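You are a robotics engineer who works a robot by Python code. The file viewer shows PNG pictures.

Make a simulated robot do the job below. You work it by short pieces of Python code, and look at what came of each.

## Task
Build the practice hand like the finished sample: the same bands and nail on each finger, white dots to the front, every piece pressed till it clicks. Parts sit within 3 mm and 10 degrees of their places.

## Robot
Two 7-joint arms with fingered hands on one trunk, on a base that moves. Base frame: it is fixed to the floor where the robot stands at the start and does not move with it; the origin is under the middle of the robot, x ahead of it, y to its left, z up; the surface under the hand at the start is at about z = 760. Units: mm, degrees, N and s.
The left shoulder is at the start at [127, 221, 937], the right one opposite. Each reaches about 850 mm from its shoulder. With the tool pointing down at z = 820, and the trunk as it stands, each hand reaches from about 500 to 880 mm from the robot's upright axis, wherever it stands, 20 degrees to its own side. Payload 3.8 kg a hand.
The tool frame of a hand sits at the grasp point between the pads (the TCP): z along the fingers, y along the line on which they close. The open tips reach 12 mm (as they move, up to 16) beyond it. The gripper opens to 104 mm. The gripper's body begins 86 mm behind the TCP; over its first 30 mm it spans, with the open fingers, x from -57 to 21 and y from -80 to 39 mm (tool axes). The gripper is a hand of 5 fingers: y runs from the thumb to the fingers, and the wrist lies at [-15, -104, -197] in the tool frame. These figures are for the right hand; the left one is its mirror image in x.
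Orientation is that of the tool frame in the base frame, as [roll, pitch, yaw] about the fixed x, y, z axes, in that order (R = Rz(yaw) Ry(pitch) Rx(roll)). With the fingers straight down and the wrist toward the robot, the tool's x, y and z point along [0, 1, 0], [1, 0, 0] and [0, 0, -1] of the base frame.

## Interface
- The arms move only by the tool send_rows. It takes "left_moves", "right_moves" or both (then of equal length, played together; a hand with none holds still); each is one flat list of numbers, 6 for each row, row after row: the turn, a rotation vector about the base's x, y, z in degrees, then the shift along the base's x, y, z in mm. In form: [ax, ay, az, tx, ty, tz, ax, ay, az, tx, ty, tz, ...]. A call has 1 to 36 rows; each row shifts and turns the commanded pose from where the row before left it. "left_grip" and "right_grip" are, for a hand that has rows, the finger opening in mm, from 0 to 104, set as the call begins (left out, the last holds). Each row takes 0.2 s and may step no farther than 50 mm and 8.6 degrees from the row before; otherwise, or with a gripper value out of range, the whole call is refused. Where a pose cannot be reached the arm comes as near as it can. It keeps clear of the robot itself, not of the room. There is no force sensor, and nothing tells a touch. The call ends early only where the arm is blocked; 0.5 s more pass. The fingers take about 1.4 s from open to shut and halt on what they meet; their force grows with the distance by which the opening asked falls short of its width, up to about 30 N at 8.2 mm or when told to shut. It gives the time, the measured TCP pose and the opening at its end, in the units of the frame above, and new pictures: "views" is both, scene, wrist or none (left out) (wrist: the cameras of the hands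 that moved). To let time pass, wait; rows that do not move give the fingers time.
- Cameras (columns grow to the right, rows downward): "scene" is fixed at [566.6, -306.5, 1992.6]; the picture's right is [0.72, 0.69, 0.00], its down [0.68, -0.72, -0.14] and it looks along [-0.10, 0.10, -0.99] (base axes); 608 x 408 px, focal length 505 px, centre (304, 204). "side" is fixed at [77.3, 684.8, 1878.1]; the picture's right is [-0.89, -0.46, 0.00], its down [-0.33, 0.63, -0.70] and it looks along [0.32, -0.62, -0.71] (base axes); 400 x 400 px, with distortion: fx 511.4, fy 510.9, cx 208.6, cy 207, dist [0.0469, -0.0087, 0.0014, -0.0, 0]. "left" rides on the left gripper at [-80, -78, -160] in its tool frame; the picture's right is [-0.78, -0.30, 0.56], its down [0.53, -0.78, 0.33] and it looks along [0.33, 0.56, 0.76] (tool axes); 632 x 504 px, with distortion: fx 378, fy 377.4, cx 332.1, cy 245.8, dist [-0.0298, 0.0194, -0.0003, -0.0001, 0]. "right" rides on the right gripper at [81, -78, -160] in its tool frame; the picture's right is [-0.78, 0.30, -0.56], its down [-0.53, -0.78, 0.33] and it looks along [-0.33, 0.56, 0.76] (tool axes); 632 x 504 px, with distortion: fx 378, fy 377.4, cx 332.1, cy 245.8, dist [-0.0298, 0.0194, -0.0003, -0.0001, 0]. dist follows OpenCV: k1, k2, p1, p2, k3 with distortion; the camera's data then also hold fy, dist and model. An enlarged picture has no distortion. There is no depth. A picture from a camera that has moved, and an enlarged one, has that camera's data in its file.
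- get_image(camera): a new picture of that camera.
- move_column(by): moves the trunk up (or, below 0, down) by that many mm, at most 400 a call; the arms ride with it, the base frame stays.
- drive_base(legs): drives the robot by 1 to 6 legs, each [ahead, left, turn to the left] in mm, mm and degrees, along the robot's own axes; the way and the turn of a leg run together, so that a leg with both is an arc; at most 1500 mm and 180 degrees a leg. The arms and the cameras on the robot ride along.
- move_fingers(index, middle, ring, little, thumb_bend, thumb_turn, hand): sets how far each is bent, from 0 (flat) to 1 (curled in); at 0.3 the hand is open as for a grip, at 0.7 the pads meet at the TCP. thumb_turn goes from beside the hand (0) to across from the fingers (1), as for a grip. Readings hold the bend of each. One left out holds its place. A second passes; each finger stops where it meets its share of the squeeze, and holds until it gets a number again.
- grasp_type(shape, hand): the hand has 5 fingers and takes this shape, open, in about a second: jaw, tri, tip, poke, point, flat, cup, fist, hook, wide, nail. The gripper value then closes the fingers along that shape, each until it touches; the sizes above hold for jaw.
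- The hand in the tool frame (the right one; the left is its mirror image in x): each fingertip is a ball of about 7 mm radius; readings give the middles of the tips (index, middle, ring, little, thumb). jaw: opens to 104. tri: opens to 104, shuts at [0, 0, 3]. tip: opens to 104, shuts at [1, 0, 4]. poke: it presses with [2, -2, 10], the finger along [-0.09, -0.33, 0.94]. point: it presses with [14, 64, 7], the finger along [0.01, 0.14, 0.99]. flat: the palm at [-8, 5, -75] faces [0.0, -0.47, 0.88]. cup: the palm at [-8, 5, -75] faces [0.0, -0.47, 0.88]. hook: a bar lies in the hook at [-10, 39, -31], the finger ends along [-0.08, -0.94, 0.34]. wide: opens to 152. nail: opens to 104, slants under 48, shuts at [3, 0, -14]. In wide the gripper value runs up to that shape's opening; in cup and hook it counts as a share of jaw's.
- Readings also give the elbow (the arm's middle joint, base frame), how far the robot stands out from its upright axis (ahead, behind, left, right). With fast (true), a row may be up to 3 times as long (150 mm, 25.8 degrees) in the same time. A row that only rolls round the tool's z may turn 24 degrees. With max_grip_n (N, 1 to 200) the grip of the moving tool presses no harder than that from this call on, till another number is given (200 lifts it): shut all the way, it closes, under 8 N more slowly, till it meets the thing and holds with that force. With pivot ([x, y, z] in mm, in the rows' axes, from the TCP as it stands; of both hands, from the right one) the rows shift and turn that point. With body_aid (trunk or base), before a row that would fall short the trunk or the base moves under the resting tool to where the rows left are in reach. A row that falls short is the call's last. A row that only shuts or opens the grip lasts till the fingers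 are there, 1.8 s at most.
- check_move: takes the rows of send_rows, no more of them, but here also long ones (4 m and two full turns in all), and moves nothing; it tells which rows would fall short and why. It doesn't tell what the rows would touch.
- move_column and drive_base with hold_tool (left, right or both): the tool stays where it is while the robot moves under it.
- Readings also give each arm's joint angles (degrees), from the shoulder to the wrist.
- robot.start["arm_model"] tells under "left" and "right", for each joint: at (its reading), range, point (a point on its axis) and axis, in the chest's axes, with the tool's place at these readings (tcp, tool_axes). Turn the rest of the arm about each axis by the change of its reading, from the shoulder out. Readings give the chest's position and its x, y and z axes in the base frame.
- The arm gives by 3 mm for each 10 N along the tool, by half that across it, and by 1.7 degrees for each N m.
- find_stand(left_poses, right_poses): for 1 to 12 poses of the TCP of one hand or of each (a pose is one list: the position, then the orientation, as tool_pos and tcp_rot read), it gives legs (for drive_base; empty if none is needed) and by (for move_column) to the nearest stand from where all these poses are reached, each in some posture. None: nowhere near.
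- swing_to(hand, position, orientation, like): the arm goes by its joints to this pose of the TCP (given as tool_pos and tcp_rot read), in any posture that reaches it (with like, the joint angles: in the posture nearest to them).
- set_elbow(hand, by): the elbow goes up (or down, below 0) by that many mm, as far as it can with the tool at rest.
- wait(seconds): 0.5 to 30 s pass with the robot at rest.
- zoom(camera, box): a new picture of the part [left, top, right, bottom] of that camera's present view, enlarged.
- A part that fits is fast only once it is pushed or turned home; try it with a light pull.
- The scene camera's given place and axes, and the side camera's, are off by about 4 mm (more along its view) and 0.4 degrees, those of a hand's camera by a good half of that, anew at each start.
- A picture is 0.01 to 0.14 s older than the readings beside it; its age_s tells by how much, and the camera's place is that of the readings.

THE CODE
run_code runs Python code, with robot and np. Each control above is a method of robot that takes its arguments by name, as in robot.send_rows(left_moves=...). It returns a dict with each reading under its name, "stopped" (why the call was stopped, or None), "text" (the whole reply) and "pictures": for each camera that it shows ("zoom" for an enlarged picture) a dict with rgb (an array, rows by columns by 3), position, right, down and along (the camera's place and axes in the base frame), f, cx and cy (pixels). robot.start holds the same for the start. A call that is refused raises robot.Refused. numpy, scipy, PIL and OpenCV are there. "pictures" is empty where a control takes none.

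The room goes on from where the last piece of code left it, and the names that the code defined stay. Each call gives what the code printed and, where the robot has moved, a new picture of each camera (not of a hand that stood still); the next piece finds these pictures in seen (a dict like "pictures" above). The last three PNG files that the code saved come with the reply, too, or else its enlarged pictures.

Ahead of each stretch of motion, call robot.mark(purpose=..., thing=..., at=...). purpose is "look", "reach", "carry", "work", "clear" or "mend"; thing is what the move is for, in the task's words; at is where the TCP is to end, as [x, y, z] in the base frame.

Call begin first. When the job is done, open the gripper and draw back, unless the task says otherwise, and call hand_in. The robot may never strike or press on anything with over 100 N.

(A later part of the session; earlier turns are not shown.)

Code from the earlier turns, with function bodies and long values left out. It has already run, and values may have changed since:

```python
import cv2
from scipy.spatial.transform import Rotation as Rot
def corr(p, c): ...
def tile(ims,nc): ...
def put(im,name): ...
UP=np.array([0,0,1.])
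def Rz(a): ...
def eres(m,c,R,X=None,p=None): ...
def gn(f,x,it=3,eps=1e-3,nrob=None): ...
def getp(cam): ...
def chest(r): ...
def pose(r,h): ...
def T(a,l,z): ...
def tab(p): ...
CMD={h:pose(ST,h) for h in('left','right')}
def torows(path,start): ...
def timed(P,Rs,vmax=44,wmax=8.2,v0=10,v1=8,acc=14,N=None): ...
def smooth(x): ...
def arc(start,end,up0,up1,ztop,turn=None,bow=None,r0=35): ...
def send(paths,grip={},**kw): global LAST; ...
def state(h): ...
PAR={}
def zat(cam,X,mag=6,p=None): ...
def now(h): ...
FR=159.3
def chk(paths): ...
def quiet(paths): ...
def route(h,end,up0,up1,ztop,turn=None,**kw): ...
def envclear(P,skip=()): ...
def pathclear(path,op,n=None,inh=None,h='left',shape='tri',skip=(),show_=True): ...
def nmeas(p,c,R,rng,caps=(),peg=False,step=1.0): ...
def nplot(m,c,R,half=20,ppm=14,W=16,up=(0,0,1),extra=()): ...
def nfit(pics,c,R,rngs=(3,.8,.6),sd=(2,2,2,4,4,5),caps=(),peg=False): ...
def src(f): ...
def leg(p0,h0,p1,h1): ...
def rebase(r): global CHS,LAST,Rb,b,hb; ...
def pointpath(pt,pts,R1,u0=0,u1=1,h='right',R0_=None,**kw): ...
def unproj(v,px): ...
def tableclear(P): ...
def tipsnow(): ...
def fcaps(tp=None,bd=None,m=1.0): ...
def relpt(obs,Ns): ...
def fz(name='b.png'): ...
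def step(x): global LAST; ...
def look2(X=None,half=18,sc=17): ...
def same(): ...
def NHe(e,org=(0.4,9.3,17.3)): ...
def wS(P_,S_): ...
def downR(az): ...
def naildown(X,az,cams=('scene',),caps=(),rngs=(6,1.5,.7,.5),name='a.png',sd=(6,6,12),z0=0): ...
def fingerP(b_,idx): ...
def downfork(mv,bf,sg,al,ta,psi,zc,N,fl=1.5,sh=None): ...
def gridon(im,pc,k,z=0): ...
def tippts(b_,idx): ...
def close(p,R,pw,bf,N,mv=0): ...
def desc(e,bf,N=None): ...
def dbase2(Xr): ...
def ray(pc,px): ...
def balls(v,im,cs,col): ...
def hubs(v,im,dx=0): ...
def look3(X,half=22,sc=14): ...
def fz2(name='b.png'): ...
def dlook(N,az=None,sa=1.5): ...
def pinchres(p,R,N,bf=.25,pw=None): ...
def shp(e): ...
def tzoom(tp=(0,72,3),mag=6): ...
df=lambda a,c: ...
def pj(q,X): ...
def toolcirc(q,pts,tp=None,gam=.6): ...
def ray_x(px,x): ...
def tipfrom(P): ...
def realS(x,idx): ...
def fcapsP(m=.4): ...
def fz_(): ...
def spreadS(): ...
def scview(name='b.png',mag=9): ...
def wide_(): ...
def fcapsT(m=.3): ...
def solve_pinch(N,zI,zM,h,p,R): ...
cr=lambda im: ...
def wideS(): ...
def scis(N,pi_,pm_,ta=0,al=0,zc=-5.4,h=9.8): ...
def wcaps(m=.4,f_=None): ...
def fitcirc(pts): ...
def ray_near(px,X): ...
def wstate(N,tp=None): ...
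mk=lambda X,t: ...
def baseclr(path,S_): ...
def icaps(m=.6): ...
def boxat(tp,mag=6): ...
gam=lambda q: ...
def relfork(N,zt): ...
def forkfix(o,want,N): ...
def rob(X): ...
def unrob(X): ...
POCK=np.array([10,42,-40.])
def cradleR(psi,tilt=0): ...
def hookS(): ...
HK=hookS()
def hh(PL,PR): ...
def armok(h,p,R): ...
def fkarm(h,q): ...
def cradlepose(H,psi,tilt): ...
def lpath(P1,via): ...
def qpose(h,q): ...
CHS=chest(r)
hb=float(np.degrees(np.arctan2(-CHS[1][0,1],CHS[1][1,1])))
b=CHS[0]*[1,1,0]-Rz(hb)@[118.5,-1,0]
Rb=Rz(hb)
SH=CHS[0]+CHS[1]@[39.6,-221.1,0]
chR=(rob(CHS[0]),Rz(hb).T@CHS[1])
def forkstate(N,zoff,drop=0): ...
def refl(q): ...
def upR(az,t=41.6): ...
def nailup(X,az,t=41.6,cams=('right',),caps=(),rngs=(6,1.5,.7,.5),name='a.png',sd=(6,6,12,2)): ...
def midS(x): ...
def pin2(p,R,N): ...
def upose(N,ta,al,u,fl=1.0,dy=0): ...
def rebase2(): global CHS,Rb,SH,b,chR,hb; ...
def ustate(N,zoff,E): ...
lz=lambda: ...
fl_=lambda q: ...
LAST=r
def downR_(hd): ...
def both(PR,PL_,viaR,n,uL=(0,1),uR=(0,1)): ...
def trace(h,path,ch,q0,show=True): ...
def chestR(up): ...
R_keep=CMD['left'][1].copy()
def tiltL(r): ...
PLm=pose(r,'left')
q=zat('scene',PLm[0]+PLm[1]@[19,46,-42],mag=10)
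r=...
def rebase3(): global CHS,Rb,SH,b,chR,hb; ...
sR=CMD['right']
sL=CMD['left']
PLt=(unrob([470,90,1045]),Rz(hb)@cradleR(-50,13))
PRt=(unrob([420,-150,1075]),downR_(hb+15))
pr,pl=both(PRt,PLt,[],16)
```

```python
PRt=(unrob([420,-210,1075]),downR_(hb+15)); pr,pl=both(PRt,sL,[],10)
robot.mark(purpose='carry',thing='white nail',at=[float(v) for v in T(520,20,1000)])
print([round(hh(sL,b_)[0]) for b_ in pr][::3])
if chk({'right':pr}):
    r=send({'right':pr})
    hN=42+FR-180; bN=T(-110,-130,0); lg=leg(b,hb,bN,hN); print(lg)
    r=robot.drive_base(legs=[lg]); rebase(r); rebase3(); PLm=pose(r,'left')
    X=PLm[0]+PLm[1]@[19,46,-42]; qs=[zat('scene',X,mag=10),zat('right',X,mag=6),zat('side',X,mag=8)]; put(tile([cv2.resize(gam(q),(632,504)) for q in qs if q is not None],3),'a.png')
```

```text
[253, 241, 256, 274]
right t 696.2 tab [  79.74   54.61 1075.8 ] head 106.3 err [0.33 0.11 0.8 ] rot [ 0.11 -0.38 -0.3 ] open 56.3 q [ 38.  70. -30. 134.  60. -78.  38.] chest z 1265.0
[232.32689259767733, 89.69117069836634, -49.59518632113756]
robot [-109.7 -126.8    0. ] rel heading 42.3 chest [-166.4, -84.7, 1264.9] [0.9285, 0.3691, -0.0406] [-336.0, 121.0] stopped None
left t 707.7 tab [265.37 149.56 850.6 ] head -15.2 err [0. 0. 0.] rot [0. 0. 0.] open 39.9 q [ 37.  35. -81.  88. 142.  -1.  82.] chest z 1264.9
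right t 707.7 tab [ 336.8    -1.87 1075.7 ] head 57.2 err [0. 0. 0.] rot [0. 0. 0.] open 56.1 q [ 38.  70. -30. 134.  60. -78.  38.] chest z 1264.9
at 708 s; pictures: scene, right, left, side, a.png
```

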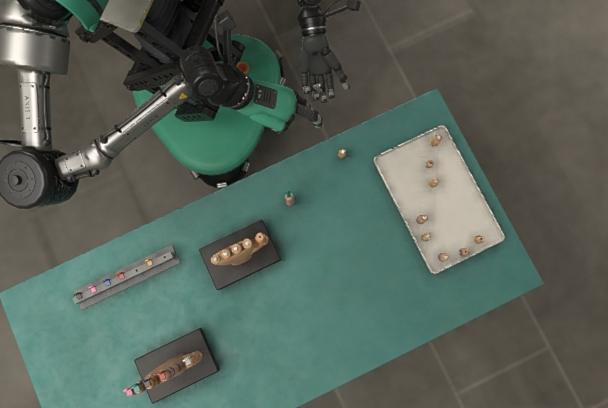

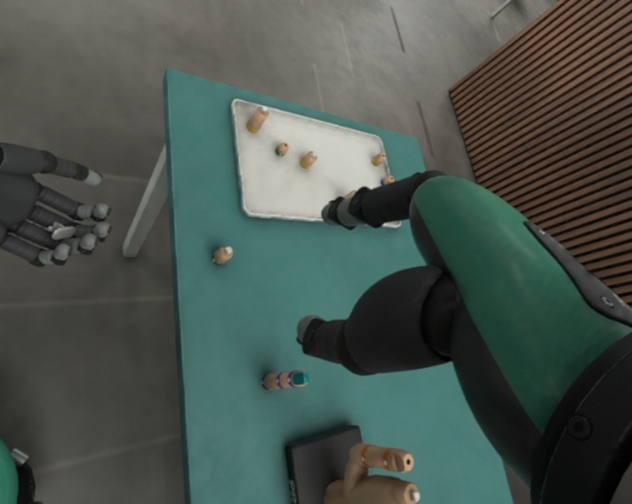

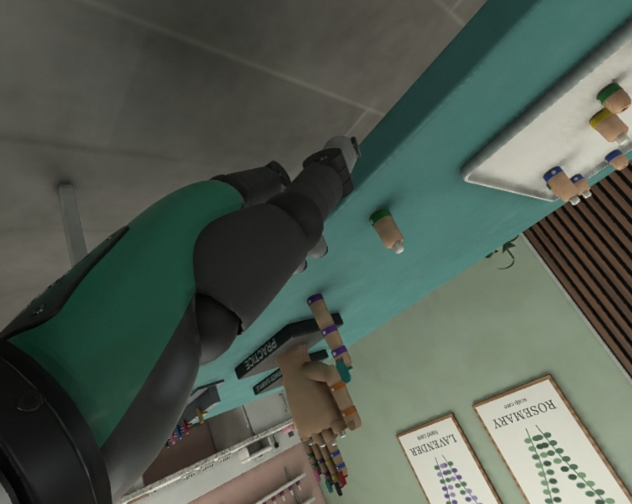

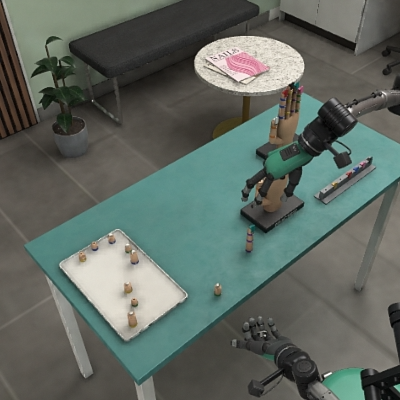

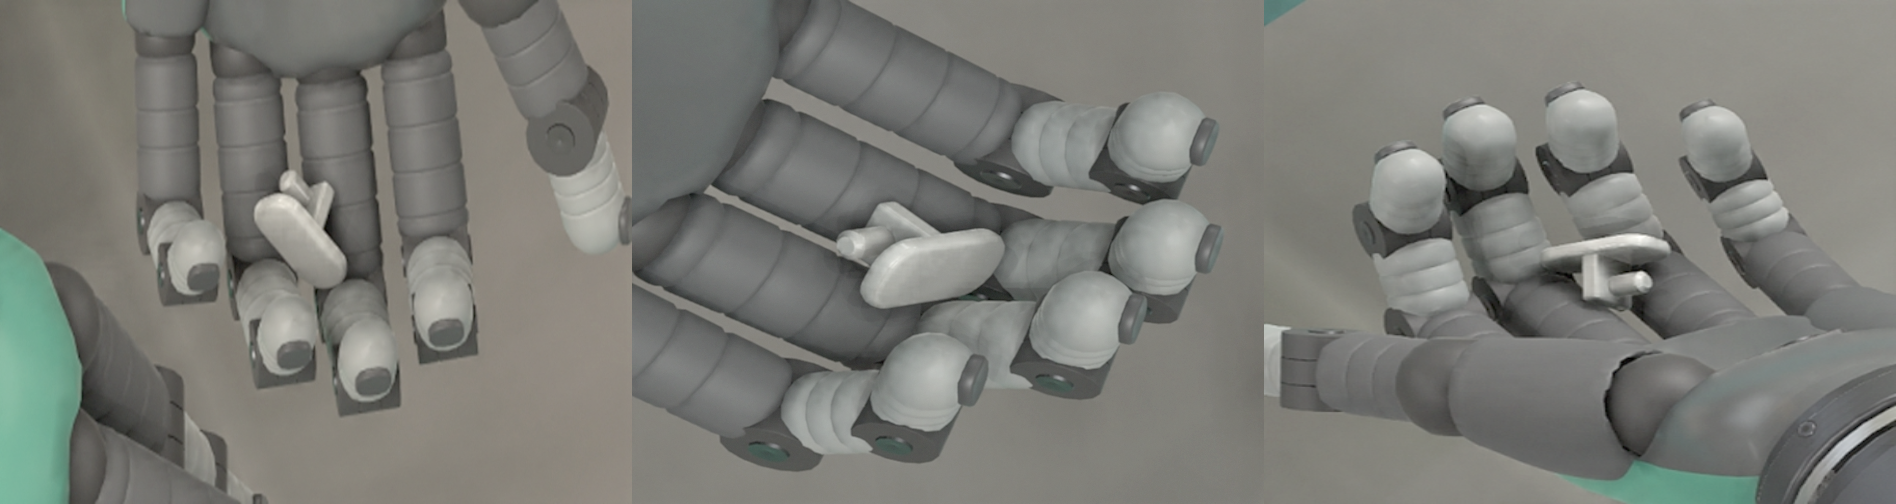

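```python
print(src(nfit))
ps=[corr(q,PAR[q['cam']]) for q in qs]
def tri_(pxs):
    A=np.zeros((3,3)); c_=np.zeros(3)
    for p,px in zip(ps,pxs):
        H_,W_=p['rgb'].shape[:2]; o,d=unproj(p,np.array([px[0]*W_/632,px[1]*H_/504])); d=d/np.linalg.norm(d); M=np.eye(3)-np.outer(d,d); A+=M; c_+=M@o
    return np.linalg.solve(A,c_)
top=tri_([(335,280),(368,240),(279,258)]); low=tri_([(266,199),(234,290),(404,243)]); pg=tri_([(289,180),(218,243),(380,282)])
z=(top-low)/np.linalg.norm(top-low); x=low-pg; x-=z*(x@z); x/=np.linalg.norm(x); Rn0=np.c_[x,np.cross(z,x),z]; cn=pg+z*7.5; print(np.linalg.norm(top-low),np.linalg.norm(low-pg))
def nfit6(ps,c,R,rngs=(2.5,1.5,.7,.5),caps=(),name='a.png',off=True):
    x=np.zeros(6+3*(len(ps)-1))
    def P(x,k): return c+x[:3]+(x[3+3*k:6+3*k] if k else 0),Rot.from_rotvec(np.radians(x[3:6])).as_matrix()@R
    for rng in rngs:
        ms=[nmeas(p,*P(x,k),rng,caps,True) for k,p in enumerate(ps)]
        x,r_,s=gn(lambda x:np.r_[np.concatenate([eres(m,*P(x,k)) for k,m in enumerate(ms)])*(.25 if rng>2 else .6),x[:3]/5,x[3:6]/15,x[6:]/1.0],x,2,nrob=len(x))
    put(tile([np.clip(nplot(m,*P(x,k),22,14,24)*1.4,0,255).astype(np.uint8) for k,m in enumerate(ms)],len(ms)),name); print('offsets',x[6:].round(1)); return P(x,0)
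cn,Rn0=nfit6([ps[1],ps[0],ps[2]],cn,Rn0); pl_,Rl_=now('left'); INL=(Rl_.T@(cn-pl_),Rl_.T@Rn0); print(INL[0].round(1),INL[1].round(2),'world axes (tab)',np.array([tab(v)-tab(0*v) for v in Rn0.T]).round(2),LAST['left_fingertips'])
```

```text
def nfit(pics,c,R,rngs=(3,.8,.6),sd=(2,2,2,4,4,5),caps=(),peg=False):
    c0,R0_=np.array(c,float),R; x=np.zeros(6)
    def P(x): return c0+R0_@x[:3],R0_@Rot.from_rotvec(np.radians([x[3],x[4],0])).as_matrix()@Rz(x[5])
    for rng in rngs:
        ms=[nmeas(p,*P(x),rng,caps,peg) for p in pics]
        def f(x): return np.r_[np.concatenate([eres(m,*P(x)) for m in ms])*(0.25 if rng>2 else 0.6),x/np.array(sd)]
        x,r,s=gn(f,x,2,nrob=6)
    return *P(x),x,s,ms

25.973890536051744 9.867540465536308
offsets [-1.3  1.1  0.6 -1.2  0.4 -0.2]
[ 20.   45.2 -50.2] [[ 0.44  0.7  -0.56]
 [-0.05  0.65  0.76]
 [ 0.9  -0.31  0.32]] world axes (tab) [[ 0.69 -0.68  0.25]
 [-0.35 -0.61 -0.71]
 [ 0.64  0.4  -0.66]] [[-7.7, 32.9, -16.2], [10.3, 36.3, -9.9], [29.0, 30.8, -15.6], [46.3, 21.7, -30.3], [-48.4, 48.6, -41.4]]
at 708 s; pictures: none, as the robot has not moved
```

```python
hF=-27.5+FR-180; bF=T(108,10,0)*[1,1,0]
DROP=T(590,40,0); dr=(DROP*[1,1,0]-bF)@Rz(hF); print('drop spot in the robot frame',dr)
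sL=CMD['left']; R_l=Rz(hb).T@sL[1]; psi0=np.degrees(np.arctan2(R_l[1,2],R_l[0,2])); print(psi0,rob(sL[0]+sL[1]@POCK))
def hookpose(X,psi,th,low=None):
    R=cradleR(psi,th-90); p=np.array(X,float)-R@POCK
    if low is not None: p[2]+=low-((HK[:,:3]@R.T+p)[:,2]-HK[:,3]).min()
    return p,R
for p1,p2 in ((-75,-160),(-60,-140),(-90,-180)):
    A1=[hookpose(np.array([445,-25,800])*(1-t)+np.array([dr[0]-10,dr[1],900])*t,psi0+(p1-psi0)*t,103-18*t) for t in np.linspace(0,1,6)[1:]]
    A2=[hookpose([dr[0],dr[1],0],p1+(p2-p1)*t,85-85*t,low=770+100*max(0,1-t*2)) for t in np.linspace(0,1,9)[1:]]
    print(p1,p2)
    for x in trace('left',A1+A2,chR,LAST['left_joint angles']): print('  ',x)
```

```text
drop spot in the robot frame [413.69 249.17   0.  ]
-60.22389943895657 [447.07 -30.74 800.27]
-75 -160
   ([48.0, 47.0, -90.0, 96.0, 145.0, -4.0, 86.0], [183.0, 415.0, 1108.0])
   ([50.0, 57.0, -90.0, 101.0, 131.0, -12.0, 101.0], [165.0, 448.0, 1139.0])
   ([54.0, 65.0, -90.0, 104.0, 130.0, -20.0, 101.0], [143.0, 474.0, 1170.0])
   ([58.0, 73.0, -90.0, 106.0, 132.0, -30.0, 98.0], [121.0, 491.0, 1198.0])
   ([65.0, 79.0, -95.0, 105.0, 133.0, -39.0, 95.0], [100.0, 502.0, 1223.0])
   ([68.0, 71.0, -95.0, 99.0, 118.0, -48.0, 101.0], [137.0, 488.0, 1210.0])
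   ([66.0, 65.0, -93.0, 97.0, 104.0, -55.0, 104.0], [161.0, 473.0, 1195.0])
   ([63.0, 60.0, -92.0, 96.0, 89.0, -60.0, 106.0], [178.0, 458.0, 1179.0])
   ([60.0, 56.0, -90.0, 97.0, 73.0, -64.0, 107.0], [186.0, 445.0, 1161.0])
   ([57.0, 55.0, -90.0, 102.0, 57.0, -69.0, 107.0], [185.0, 442.0, 1152.0])
   ([54.0, 55.0, -90.0, 107.0, 41.0, -71.0, 106.0], [177.0, 442.0, 1142.0])
   ([49.0, 56.0, -91.0, 111.0, 24.0, -71.0, 105.0], [162.0, 447.0, 1134.0])
   ([43.0, 59.0, -91.0, 114.0, 5.0, -67.0, 104.0], [140.0, 455.0, 1128.0])
-60 -140
   ([47.0, 47.0, -90.0, 97.0, 124.0, -0.0, 108.0], [181.0, 415.0, 1106.0])
   ([57.0, 57.0, -99.0, 104.0, 138.0, -2.0, 99.0], [173.0, 450.0, 1152.0])
   ([62.0, 66.0, -101.0, 109.0, 125.0, -7.0, 113.0], [147.0, 477.0, 1184.0])
   ([69.0, 75.0, -106.0, 112.0, 127.0, -14.0, 111.0], [119.0, 496.0, 1215.0])
   ([88.0, 82.0, -122.0, 113.0, 131.0, -21.0, 108.0], [90.0, 507.0, 1243.0])
   ([92.0, 72.0, -125.0, 106.0, 120.0, -30.0, 115.0], [139.0, 492.0, 1246.0])
   ([92.0, 64.0, -127.0, 101.0, 110.0, -36.0, 120.0], [177.0, 472.0, 1245.0])
   ([91.0, 56.0, -128.0, 99.0, 100.0, -41.0, 124.0], [210.0, 449.0, 1242.0])
   ([90.0, 48.0, -130.0, 97.0, 87.0, -45.0, 129.0], [236.0, 424.0, 1235.0])
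   ([91.0, 43.0, -133.0, 100.0, 75.0, -51.0, 134.0], [254.0, 405.0, 1239.0])
   ([92.0, 38.0, -137.0, 103.0, 62.0, -56.0, 140.0], [268.0, 386.0, 1240.0])
   ([92.0, 34.0, -141.0, 106.0, 48.0, -62.0, 146.0], [279.0, 369.0, 1237.0])
   ([90.0, 30.0, -146.0, 109.0, 33.0, -69.0, 151.0], [286.0, 354.0, 1227.0])
-90 -180
   ([43.0, 47.0, -83.0, 94.0, 127.0, -11.0, 99.0], [173.0, 413.0, 1096.0])
   ([45.0, 55.0, -81.0, 98.0, 127.0, -22.0, 99.0], [159.0, 444.0, 1126.0])
   ([48.0, 63.0, -80.0, 99.0, 129.0, -33.0, 96.0], [144.0, 467.0, 1154.0])
   ([51.0, 69.0, -79.0, 98.0, 130.0, -45.0, 92.0], [130.0, 482.0, 1179.0])
   ([56.0, 74.0, -81.0, 97.0, 131.0, -56.0, 87.0], [119.0, 493.0, 1202.0])
   ([61.0, 66.0, -84.0, 92.0, 117.0, -62.0, 89.0], [152.0, 476.0, 1190.0])
   ([60.0, 61.0, -83.0, 92.0, 102.0, -66.0, 89.0], [169.0, 462.0, 1176.0])
   ([57.0, 58.0, -82.0, 94.0, 86.0, -69.0, 89.0], [177.0, 452.0, 1161.0])
   ([53.0, 55.0, -82.0, 97.0, 70.0, -69.0, 88.0], [176.0, 445.0, 1146.0])
   ([49.0, 57.0, -81.0, 104.0, 54.0, -69.0, 86.0], [165.0, 448.0, 1140.0])
   ([44.0, 59.0, -80.0, 110.0, 38.0, -66.0, 84.0], [147.0, 456.0, 1135.0])
   ([37.0, 62.0, -79.0, 114.0, 21.0, -60.0, 82.0], [123.0, 466.0, 1134.0])
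   ([28.0, 66.0, -75.0, 114.0, 3.0, -48.0, 82.0], [96.0, 476.0, 1136.0])
at 708 s; pictures: none, as the robot has not moved
```

```python
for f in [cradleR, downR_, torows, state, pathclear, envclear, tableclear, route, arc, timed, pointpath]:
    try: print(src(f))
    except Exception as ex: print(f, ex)
ps=getp('scene'); pr=getp('right'); pl_=getp('left')
from PIL import Image
Image.fromarray(ps['rgb']).resize((1216,816),Image.LANCZOS).save('a.png')
Image.fromarray(np.hstack([pl_['rgb'],pr['rgb']])).save('b.png')
```

```text
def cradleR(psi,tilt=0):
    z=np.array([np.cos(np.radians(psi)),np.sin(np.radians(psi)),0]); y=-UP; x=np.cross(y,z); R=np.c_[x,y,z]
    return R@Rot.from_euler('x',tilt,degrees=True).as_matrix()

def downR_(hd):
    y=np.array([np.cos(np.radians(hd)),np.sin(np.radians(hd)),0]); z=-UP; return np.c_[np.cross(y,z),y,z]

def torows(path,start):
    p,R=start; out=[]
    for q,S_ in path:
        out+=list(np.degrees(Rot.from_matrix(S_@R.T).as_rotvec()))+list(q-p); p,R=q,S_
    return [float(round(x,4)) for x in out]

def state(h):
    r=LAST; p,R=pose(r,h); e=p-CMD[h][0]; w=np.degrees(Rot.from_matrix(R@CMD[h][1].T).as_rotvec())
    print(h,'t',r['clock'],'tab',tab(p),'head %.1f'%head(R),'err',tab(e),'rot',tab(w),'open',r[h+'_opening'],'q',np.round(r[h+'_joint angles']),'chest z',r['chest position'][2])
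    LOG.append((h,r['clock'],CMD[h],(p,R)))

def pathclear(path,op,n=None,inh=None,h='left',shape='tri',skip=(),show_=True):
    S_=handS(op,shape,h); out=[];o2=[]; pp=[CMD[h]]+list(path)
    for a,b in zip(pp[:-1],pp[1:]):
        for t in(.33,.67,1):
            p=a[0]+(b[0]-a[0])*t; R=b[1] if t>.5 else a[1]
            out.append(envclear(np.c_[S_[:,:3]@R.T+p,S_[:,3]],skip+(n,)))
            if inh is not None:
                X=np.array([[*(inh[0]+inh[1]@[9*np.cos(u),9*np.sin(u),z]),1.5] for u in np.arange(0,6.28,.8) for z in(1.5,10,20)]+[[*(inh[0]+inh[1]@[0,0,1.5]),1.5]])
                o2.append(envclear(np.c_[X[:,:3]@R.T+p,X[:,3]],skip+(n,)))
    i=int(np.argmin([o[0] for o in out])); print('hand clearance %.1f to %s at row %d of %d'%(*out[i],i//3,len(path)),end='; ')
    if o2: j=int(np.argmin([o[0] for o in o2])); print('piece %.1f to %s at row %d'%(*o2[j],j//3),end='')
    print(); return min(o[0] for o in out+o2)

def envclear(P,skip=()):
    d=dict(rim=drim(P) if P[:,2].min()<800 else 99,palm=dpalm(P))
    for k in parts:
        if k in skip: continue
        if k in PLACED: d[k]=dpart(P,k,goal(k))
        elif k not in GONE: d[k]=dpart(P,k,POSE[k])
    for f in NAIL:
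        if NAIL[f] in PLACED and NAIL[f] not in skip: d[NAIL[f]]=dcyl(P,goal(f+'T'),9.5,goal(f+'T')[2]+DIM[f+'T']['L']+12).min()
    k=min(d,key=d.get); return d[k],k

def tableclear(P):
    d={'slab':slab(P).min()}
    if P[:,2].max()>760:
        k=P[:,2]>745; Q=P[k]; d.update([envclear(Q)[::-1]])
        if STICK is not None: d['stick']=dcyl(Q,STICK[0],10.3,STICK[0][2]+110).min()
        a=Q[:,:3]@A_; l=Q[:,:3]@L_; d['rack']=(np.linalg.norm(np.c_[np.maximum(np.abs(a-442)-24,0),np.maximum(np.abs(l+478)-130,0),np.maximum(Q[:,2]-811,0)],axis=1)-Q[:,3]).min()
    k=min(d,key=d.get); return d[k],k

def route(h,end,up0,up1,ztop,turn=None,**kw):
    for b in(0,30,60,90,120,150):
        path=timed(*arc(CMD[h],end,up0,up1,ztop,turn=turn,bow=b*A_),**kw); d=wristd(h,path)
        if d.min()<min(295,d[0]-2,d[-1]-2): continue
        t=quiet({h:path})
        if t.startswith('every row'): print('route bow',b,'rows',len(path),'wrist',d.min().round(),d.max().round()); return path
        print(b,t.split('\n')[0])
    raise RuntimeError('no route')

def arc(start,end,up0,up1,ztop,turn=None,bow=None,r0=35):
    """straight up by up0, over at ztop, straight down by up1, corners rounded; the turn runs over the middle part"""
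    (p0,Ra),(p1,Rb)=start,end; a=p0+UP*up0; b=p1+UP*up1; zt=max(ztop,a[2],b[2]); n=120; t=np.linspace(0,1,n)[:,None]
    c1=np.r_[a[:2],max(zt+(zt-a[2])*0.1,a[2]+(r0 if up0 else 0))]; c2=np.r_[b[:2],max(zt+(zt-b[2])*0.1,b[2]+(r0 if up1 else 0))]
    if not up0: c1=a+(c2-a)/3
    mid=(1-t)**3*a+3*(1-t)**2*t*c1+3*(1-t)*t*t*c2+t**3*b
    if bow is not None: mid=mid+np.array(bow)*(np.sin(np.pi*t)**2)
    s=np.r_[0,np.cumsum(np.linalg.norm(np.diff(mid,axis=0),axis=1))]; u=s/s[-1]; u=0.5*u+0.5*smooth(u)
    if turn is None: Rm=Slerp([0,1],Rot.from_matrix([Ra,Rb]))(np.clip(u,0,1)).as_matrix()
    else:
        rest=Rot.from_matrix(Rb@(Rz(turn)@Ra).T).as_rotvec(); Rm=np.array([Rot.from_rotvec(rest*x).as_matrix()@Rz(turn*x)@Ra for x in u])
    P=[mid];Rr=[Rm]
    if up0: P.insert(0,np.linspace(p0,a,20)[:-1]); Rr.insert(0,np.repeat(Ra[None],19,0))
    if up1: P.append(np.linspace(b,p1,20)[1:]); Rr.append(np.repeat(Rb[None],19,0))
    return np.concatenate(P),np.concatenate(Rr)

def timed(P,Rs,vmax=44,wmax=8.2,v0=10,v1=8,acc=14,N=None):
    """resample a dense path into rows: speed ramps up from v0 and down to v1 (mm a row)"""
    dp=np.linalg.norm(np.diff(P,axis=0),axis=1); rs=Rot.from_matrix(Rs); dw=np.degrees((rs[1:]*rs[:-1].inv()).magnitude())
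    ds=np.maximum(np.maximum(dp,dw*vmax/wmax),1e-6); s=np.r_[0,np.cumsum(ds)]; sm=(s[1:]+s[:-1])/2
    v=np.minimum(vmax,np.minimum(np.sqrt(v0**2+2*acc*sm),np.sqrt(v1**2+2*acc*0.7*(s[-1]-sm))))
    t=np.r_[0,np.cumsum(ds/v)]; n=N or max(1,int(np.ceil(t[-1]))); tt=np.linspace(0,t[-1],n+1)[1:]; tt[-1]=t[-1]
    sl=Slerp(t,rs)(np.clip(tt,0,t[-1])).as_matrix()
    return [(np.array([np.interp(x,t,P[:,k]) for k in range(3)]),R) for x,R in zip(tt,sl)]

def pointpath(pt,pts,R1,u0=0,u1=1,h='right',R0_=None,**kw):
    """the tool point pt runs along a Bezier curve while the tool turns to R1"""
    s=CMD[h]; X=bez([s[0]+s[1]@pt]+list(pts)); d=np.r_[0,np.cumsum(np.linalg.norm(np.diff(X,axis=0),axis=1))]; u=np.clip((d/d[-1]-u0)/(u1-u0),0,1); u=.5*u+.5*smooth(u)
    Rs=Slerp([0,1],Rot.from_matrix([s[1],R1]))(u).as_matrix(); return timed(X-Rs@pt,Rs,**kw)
at 708 s; pictures: a.png, b.png
```

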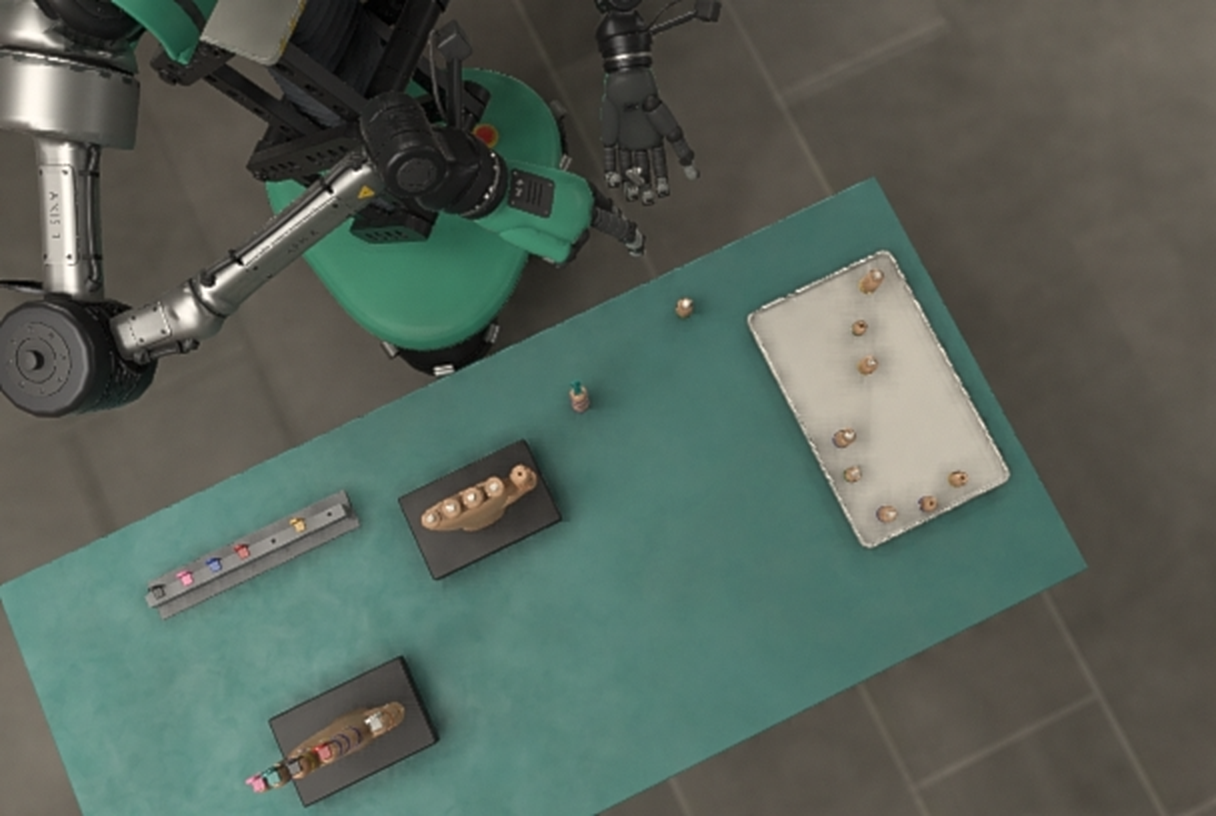

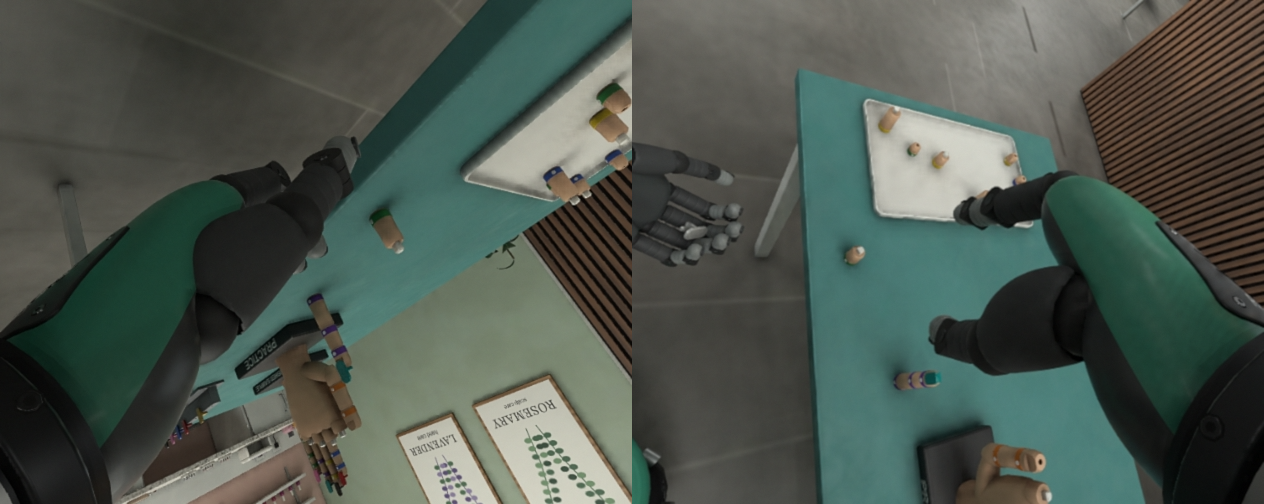

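```python
def cradle_path(keys,n):
    """keys: list of (X_robot,psi,th); smooth run through them"""
    K=np.array([[*k[0],k[1],k[2]] for k in keys],float)
    from scipy.interpolate import PchipInterpolator
    d=np.r_[0,np.cumsum(np.maximum(np.linalg.norm(np.diff(K[:,:3],axis=0),axis=1),5*np.abs(np.diff(K[:,3:],axis=0)).max(1)))]
    f=PchipInterpolator(d/d[-1],K); t=np.linspace(0,1,n+1)[1:]; t=.3*t+.7*smooth(t)
    return [hookpose(k[:3],k[3],k[4]) for k in f(t)]
def tobase(path): return [(unrob(p),Rz(hb)@R) for p,R in path]
s=CMD['left']; X0=rob(s[0]+s[1]@POCK); Rr_=Rz(hb).T@s[1]
psi0=np.degrees(np.arctan2(Rr_[1,2],Rr_[0,2])); print(X0,psi0,np.degrees(np.arcsin(Rr_[2,2])),Rr_[:,0])
cp=cradle_path([(X0,psi0,103),((435,110,870),-72,97),((410,249,900),-86,92)],16)
for o in trace('left',cp,chR,LAST['left_joint angles']): print(o)
pa=tobase(cp); print(chk(dict(left=pa)))
print(np.array(torows(pa,CMD['left'])).reshape(-1,6).round(1))
print(leg(b,hb,bF,hF))
```

```text
[447.07 -30.74 800.27] -60.22389943895657 13.599239976914134 [-0.87 -0.5  -0.01]
([41.0, 37.0, -84.0, 89.0, 155.0, -1.0, 72.0], [185.0, 373.0, 1069.0])
([41.0, 39.0, -84.0, 91.0, 131.0, -3.0, 96.0], [184.0, 383.0, 1075.0])
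([42.0, 42.0, -84.0, 93.0, 124.0, -5.0, 103.0], [181.0, 395.0, 1084.0])
([43.0, 45.0, -83.0, 95.0, 123.0, -8.0, 105.0], [177.0, 408.0, 1095.0])
([44.0, 49.0, -82.0, 97.0, 125.0, -11.0, 104.0], [172.0, 422.0, 1106.0])
([45.0, 53.0, -82.0, 99.0, 127.0, -15.0, 102.0], [166.0, 435.0, 1119.0])
([46.0, 56.0, -81.0, 100.0, 130.0, -19.0, 99.0], [159.0, 447.0, 1131.0])
([47.0, 59.0, -80.0, 100.0, 132.0, -24.0, 96.0], [152.0, 458.0, 1143.0])
([48.0, 62.0, -80.0, 100.0, 135.0, -29.0, 94.0], [144.0, 467.0, 1154.0])
([48.0, 65.0, -79.0, 100.0, 136.0, -33.0, 91.0], [137.0, 474.0, 1164.0])
([49.0, 68.0, -79.0, 99.0, 138.0, -38.0, 88.0], [131.0, 480.0, 1173.0])
([50.0, 70.0, -79.0, 98.0, 139.0, -43.0, 86.0], [126.0, 485.0, 1181.0])
([51.0, 71.0, -80.0, 97.0, 140.0, -47.0, 84.0], [122.0, 488.0, 1187.0])
([52.0, 72.0, -80.0, 95.0, 141.0, -50.0, 82.0], [119.0, 490.0, 1192.0])
([53.0, 73.0, -81.0, 94.0, 142.0, -53.0, 80.0], [117.0, 492.0, 1196.0])
([54.0, 74.0, -81.0, 93.0, 142.0, -54.0, 79.0], [116.0, 493.0, 1198.0])
True
[[  0.1   1.1  -0.7  -1.9   5.9   3.9]
 [  0.3   0.4  -0.8  -4.2   9.1   6.5]
 [  0.4   0.5  -1.1  -5.7  11.8   8.2]
 [  0.5   0.6  -1.4  -7.2  14.1   9.3]
 [  0.6   0.6  -1.6  -8.5  16.    9.8]
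 [  0.6   0.6  -1.8  -9.7  17.4   9.7]
 [  0.7   0.6  -2.  -10.6  18.4   9. ]
 [  0.7   0.6  -2.1 -11.2  19.    7.8]
 [  0.7   0.6  -2.2 -11.7  19.2   6.5]
 [  0.7   0.5  -2.2 -12.3  18.7   5.9]
 [  0.7   0.5  -2.2 -12.4  17.8   5.1]
 [  0.6   0.4  -2.1 -12.   16.4   4.1]
 [  0.6   0.3  -1.9 -11.1  14.6   3. ]
 [  0.5   0.3  -1.7  -9.6  12.3   2.1]
 [  0.4   0.2  -1.3  -7.5   9.5   1.3]
 [  0.2   0.1  -0.9  -4.9   6.2   0.7]]
[255.82676256737446, 116.16458867221543, -69.87874712590613]
at 708 s; pictures: scene, side
```

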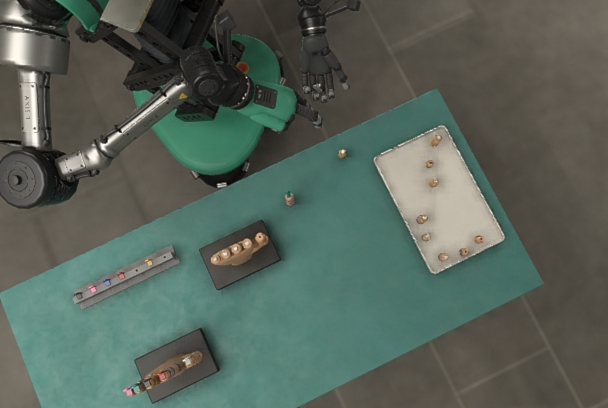

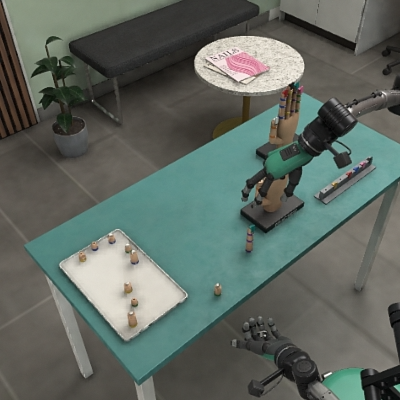

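```python
robot.mark(purpose='mend',thing='white nail',at=[float(x) for x in pa[-1][0]])
r=send(dict(left=pa))
s=pose(LAST,'left'); Xn=s[0]+s[1]@INL[0]; print(tab(Xn))
ims=[]
for c in('scene','side'):
    try:
        z_=zat(c,Xn,mag=6)
        if z_ is not None: ims.append(z_['rgb'])
    except Exception as ex: print(c,ex)
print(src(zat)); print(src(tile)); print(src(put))
if ims: put(tile(ims,2),'a.png')
```

```text
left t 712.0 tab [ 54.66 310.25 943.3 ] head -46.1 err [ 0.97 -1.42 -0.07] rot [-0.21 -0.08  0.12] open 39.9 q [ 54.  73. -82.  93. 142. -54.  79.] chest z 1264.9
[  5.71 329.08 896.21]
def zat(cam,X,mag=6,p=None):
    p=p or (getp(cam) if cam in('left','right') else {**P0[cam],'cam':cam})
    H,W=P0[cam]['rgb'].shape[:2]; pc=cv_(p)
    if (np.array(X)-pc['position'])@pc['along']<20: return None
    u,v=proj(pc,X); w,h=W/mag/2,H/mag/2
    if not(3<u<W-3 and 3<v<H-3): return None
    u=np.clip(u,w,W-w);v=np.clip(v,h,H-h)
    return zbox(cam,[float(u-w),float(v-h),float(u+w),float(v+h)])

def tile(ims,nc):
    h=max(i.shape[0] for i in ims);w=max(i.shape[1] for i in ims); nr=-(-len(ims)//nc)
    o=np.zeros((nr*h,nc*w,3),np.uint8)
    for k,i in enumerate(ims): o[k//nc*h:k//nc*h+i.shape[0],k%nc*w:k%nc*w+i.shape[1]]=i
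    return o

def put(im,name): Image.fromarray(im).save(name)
at 712 s; pictures: scene, left, side
```

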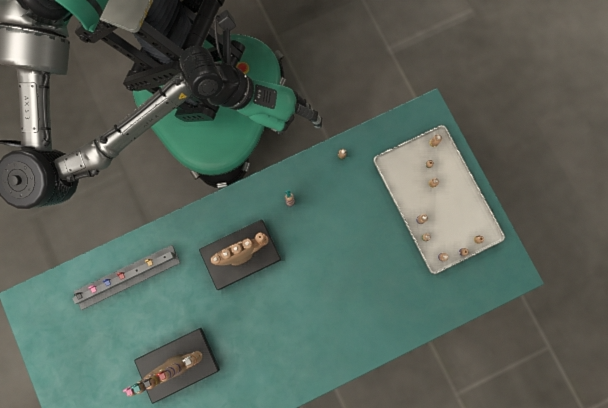

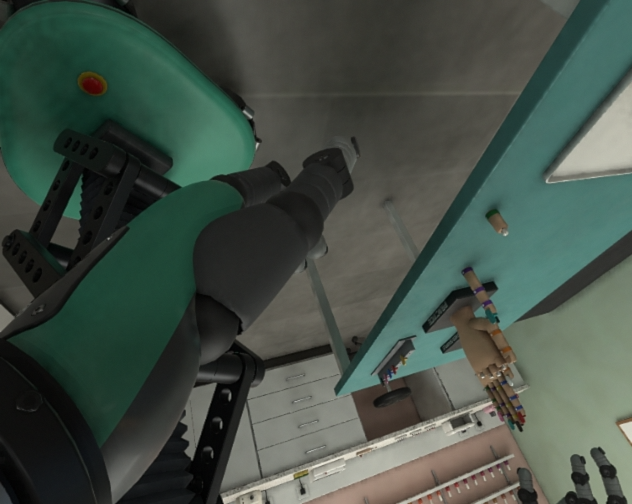

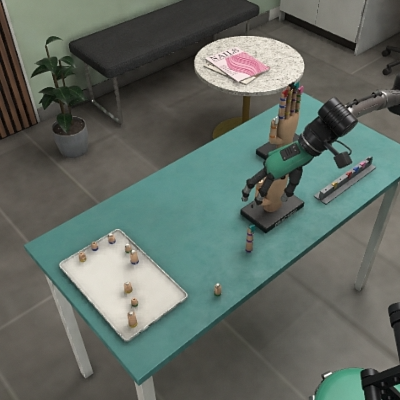

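```python
lg=leg(b,hb,T(106,10,0),hF); print(lg)
robot.mark(purpose='mend',thing='white nail',at=[float(x) for x in DROP+UP*930])
r=robot.drive_base(legs=[lg]); rebase(r); rebase3()
s=pose(LAST,'left'); Xn=s[0]+s[1]@INL[0]; print(tab(Xn))
ims=[]
for c in('scene','side'):
    z_=zat(c,Xn,mag=6)
    if z_ is not None: ims.append(z_['rgb'])
if ims: put(tile(ims,2),'a.png')
```

```text
[253.7151364443038, 116.44031673704694, -69.87874712590613]
robot [108.8  11.2   0. ] rel heading -27.9 chest [96.4, -14.6, 1264.1] [0.6564, -0.7533, -0.0405] [-336.0, 121.0] stopped None
left t 719.0 tab [579.93   0.31 942.9 ] head -108.2 err [0. 0. 0.] rot [0. 0. 0.] open 39.9 q [ 54.  74. -82.  94. 142. -54.  79.] chest z 1264.1
right t 719.0 tab [ 377.15 -369.76 1075.6 ] head -13.6 err [0. 0. 0.] rot [0. 0. 0.] open 56.2 q [ 38.  70. -30. 134.  60. -78.  38.] chest z 1264.1
[581.84  52.86 895.96]
at 719 s; pictures: scene, right, left, side, a.png
```

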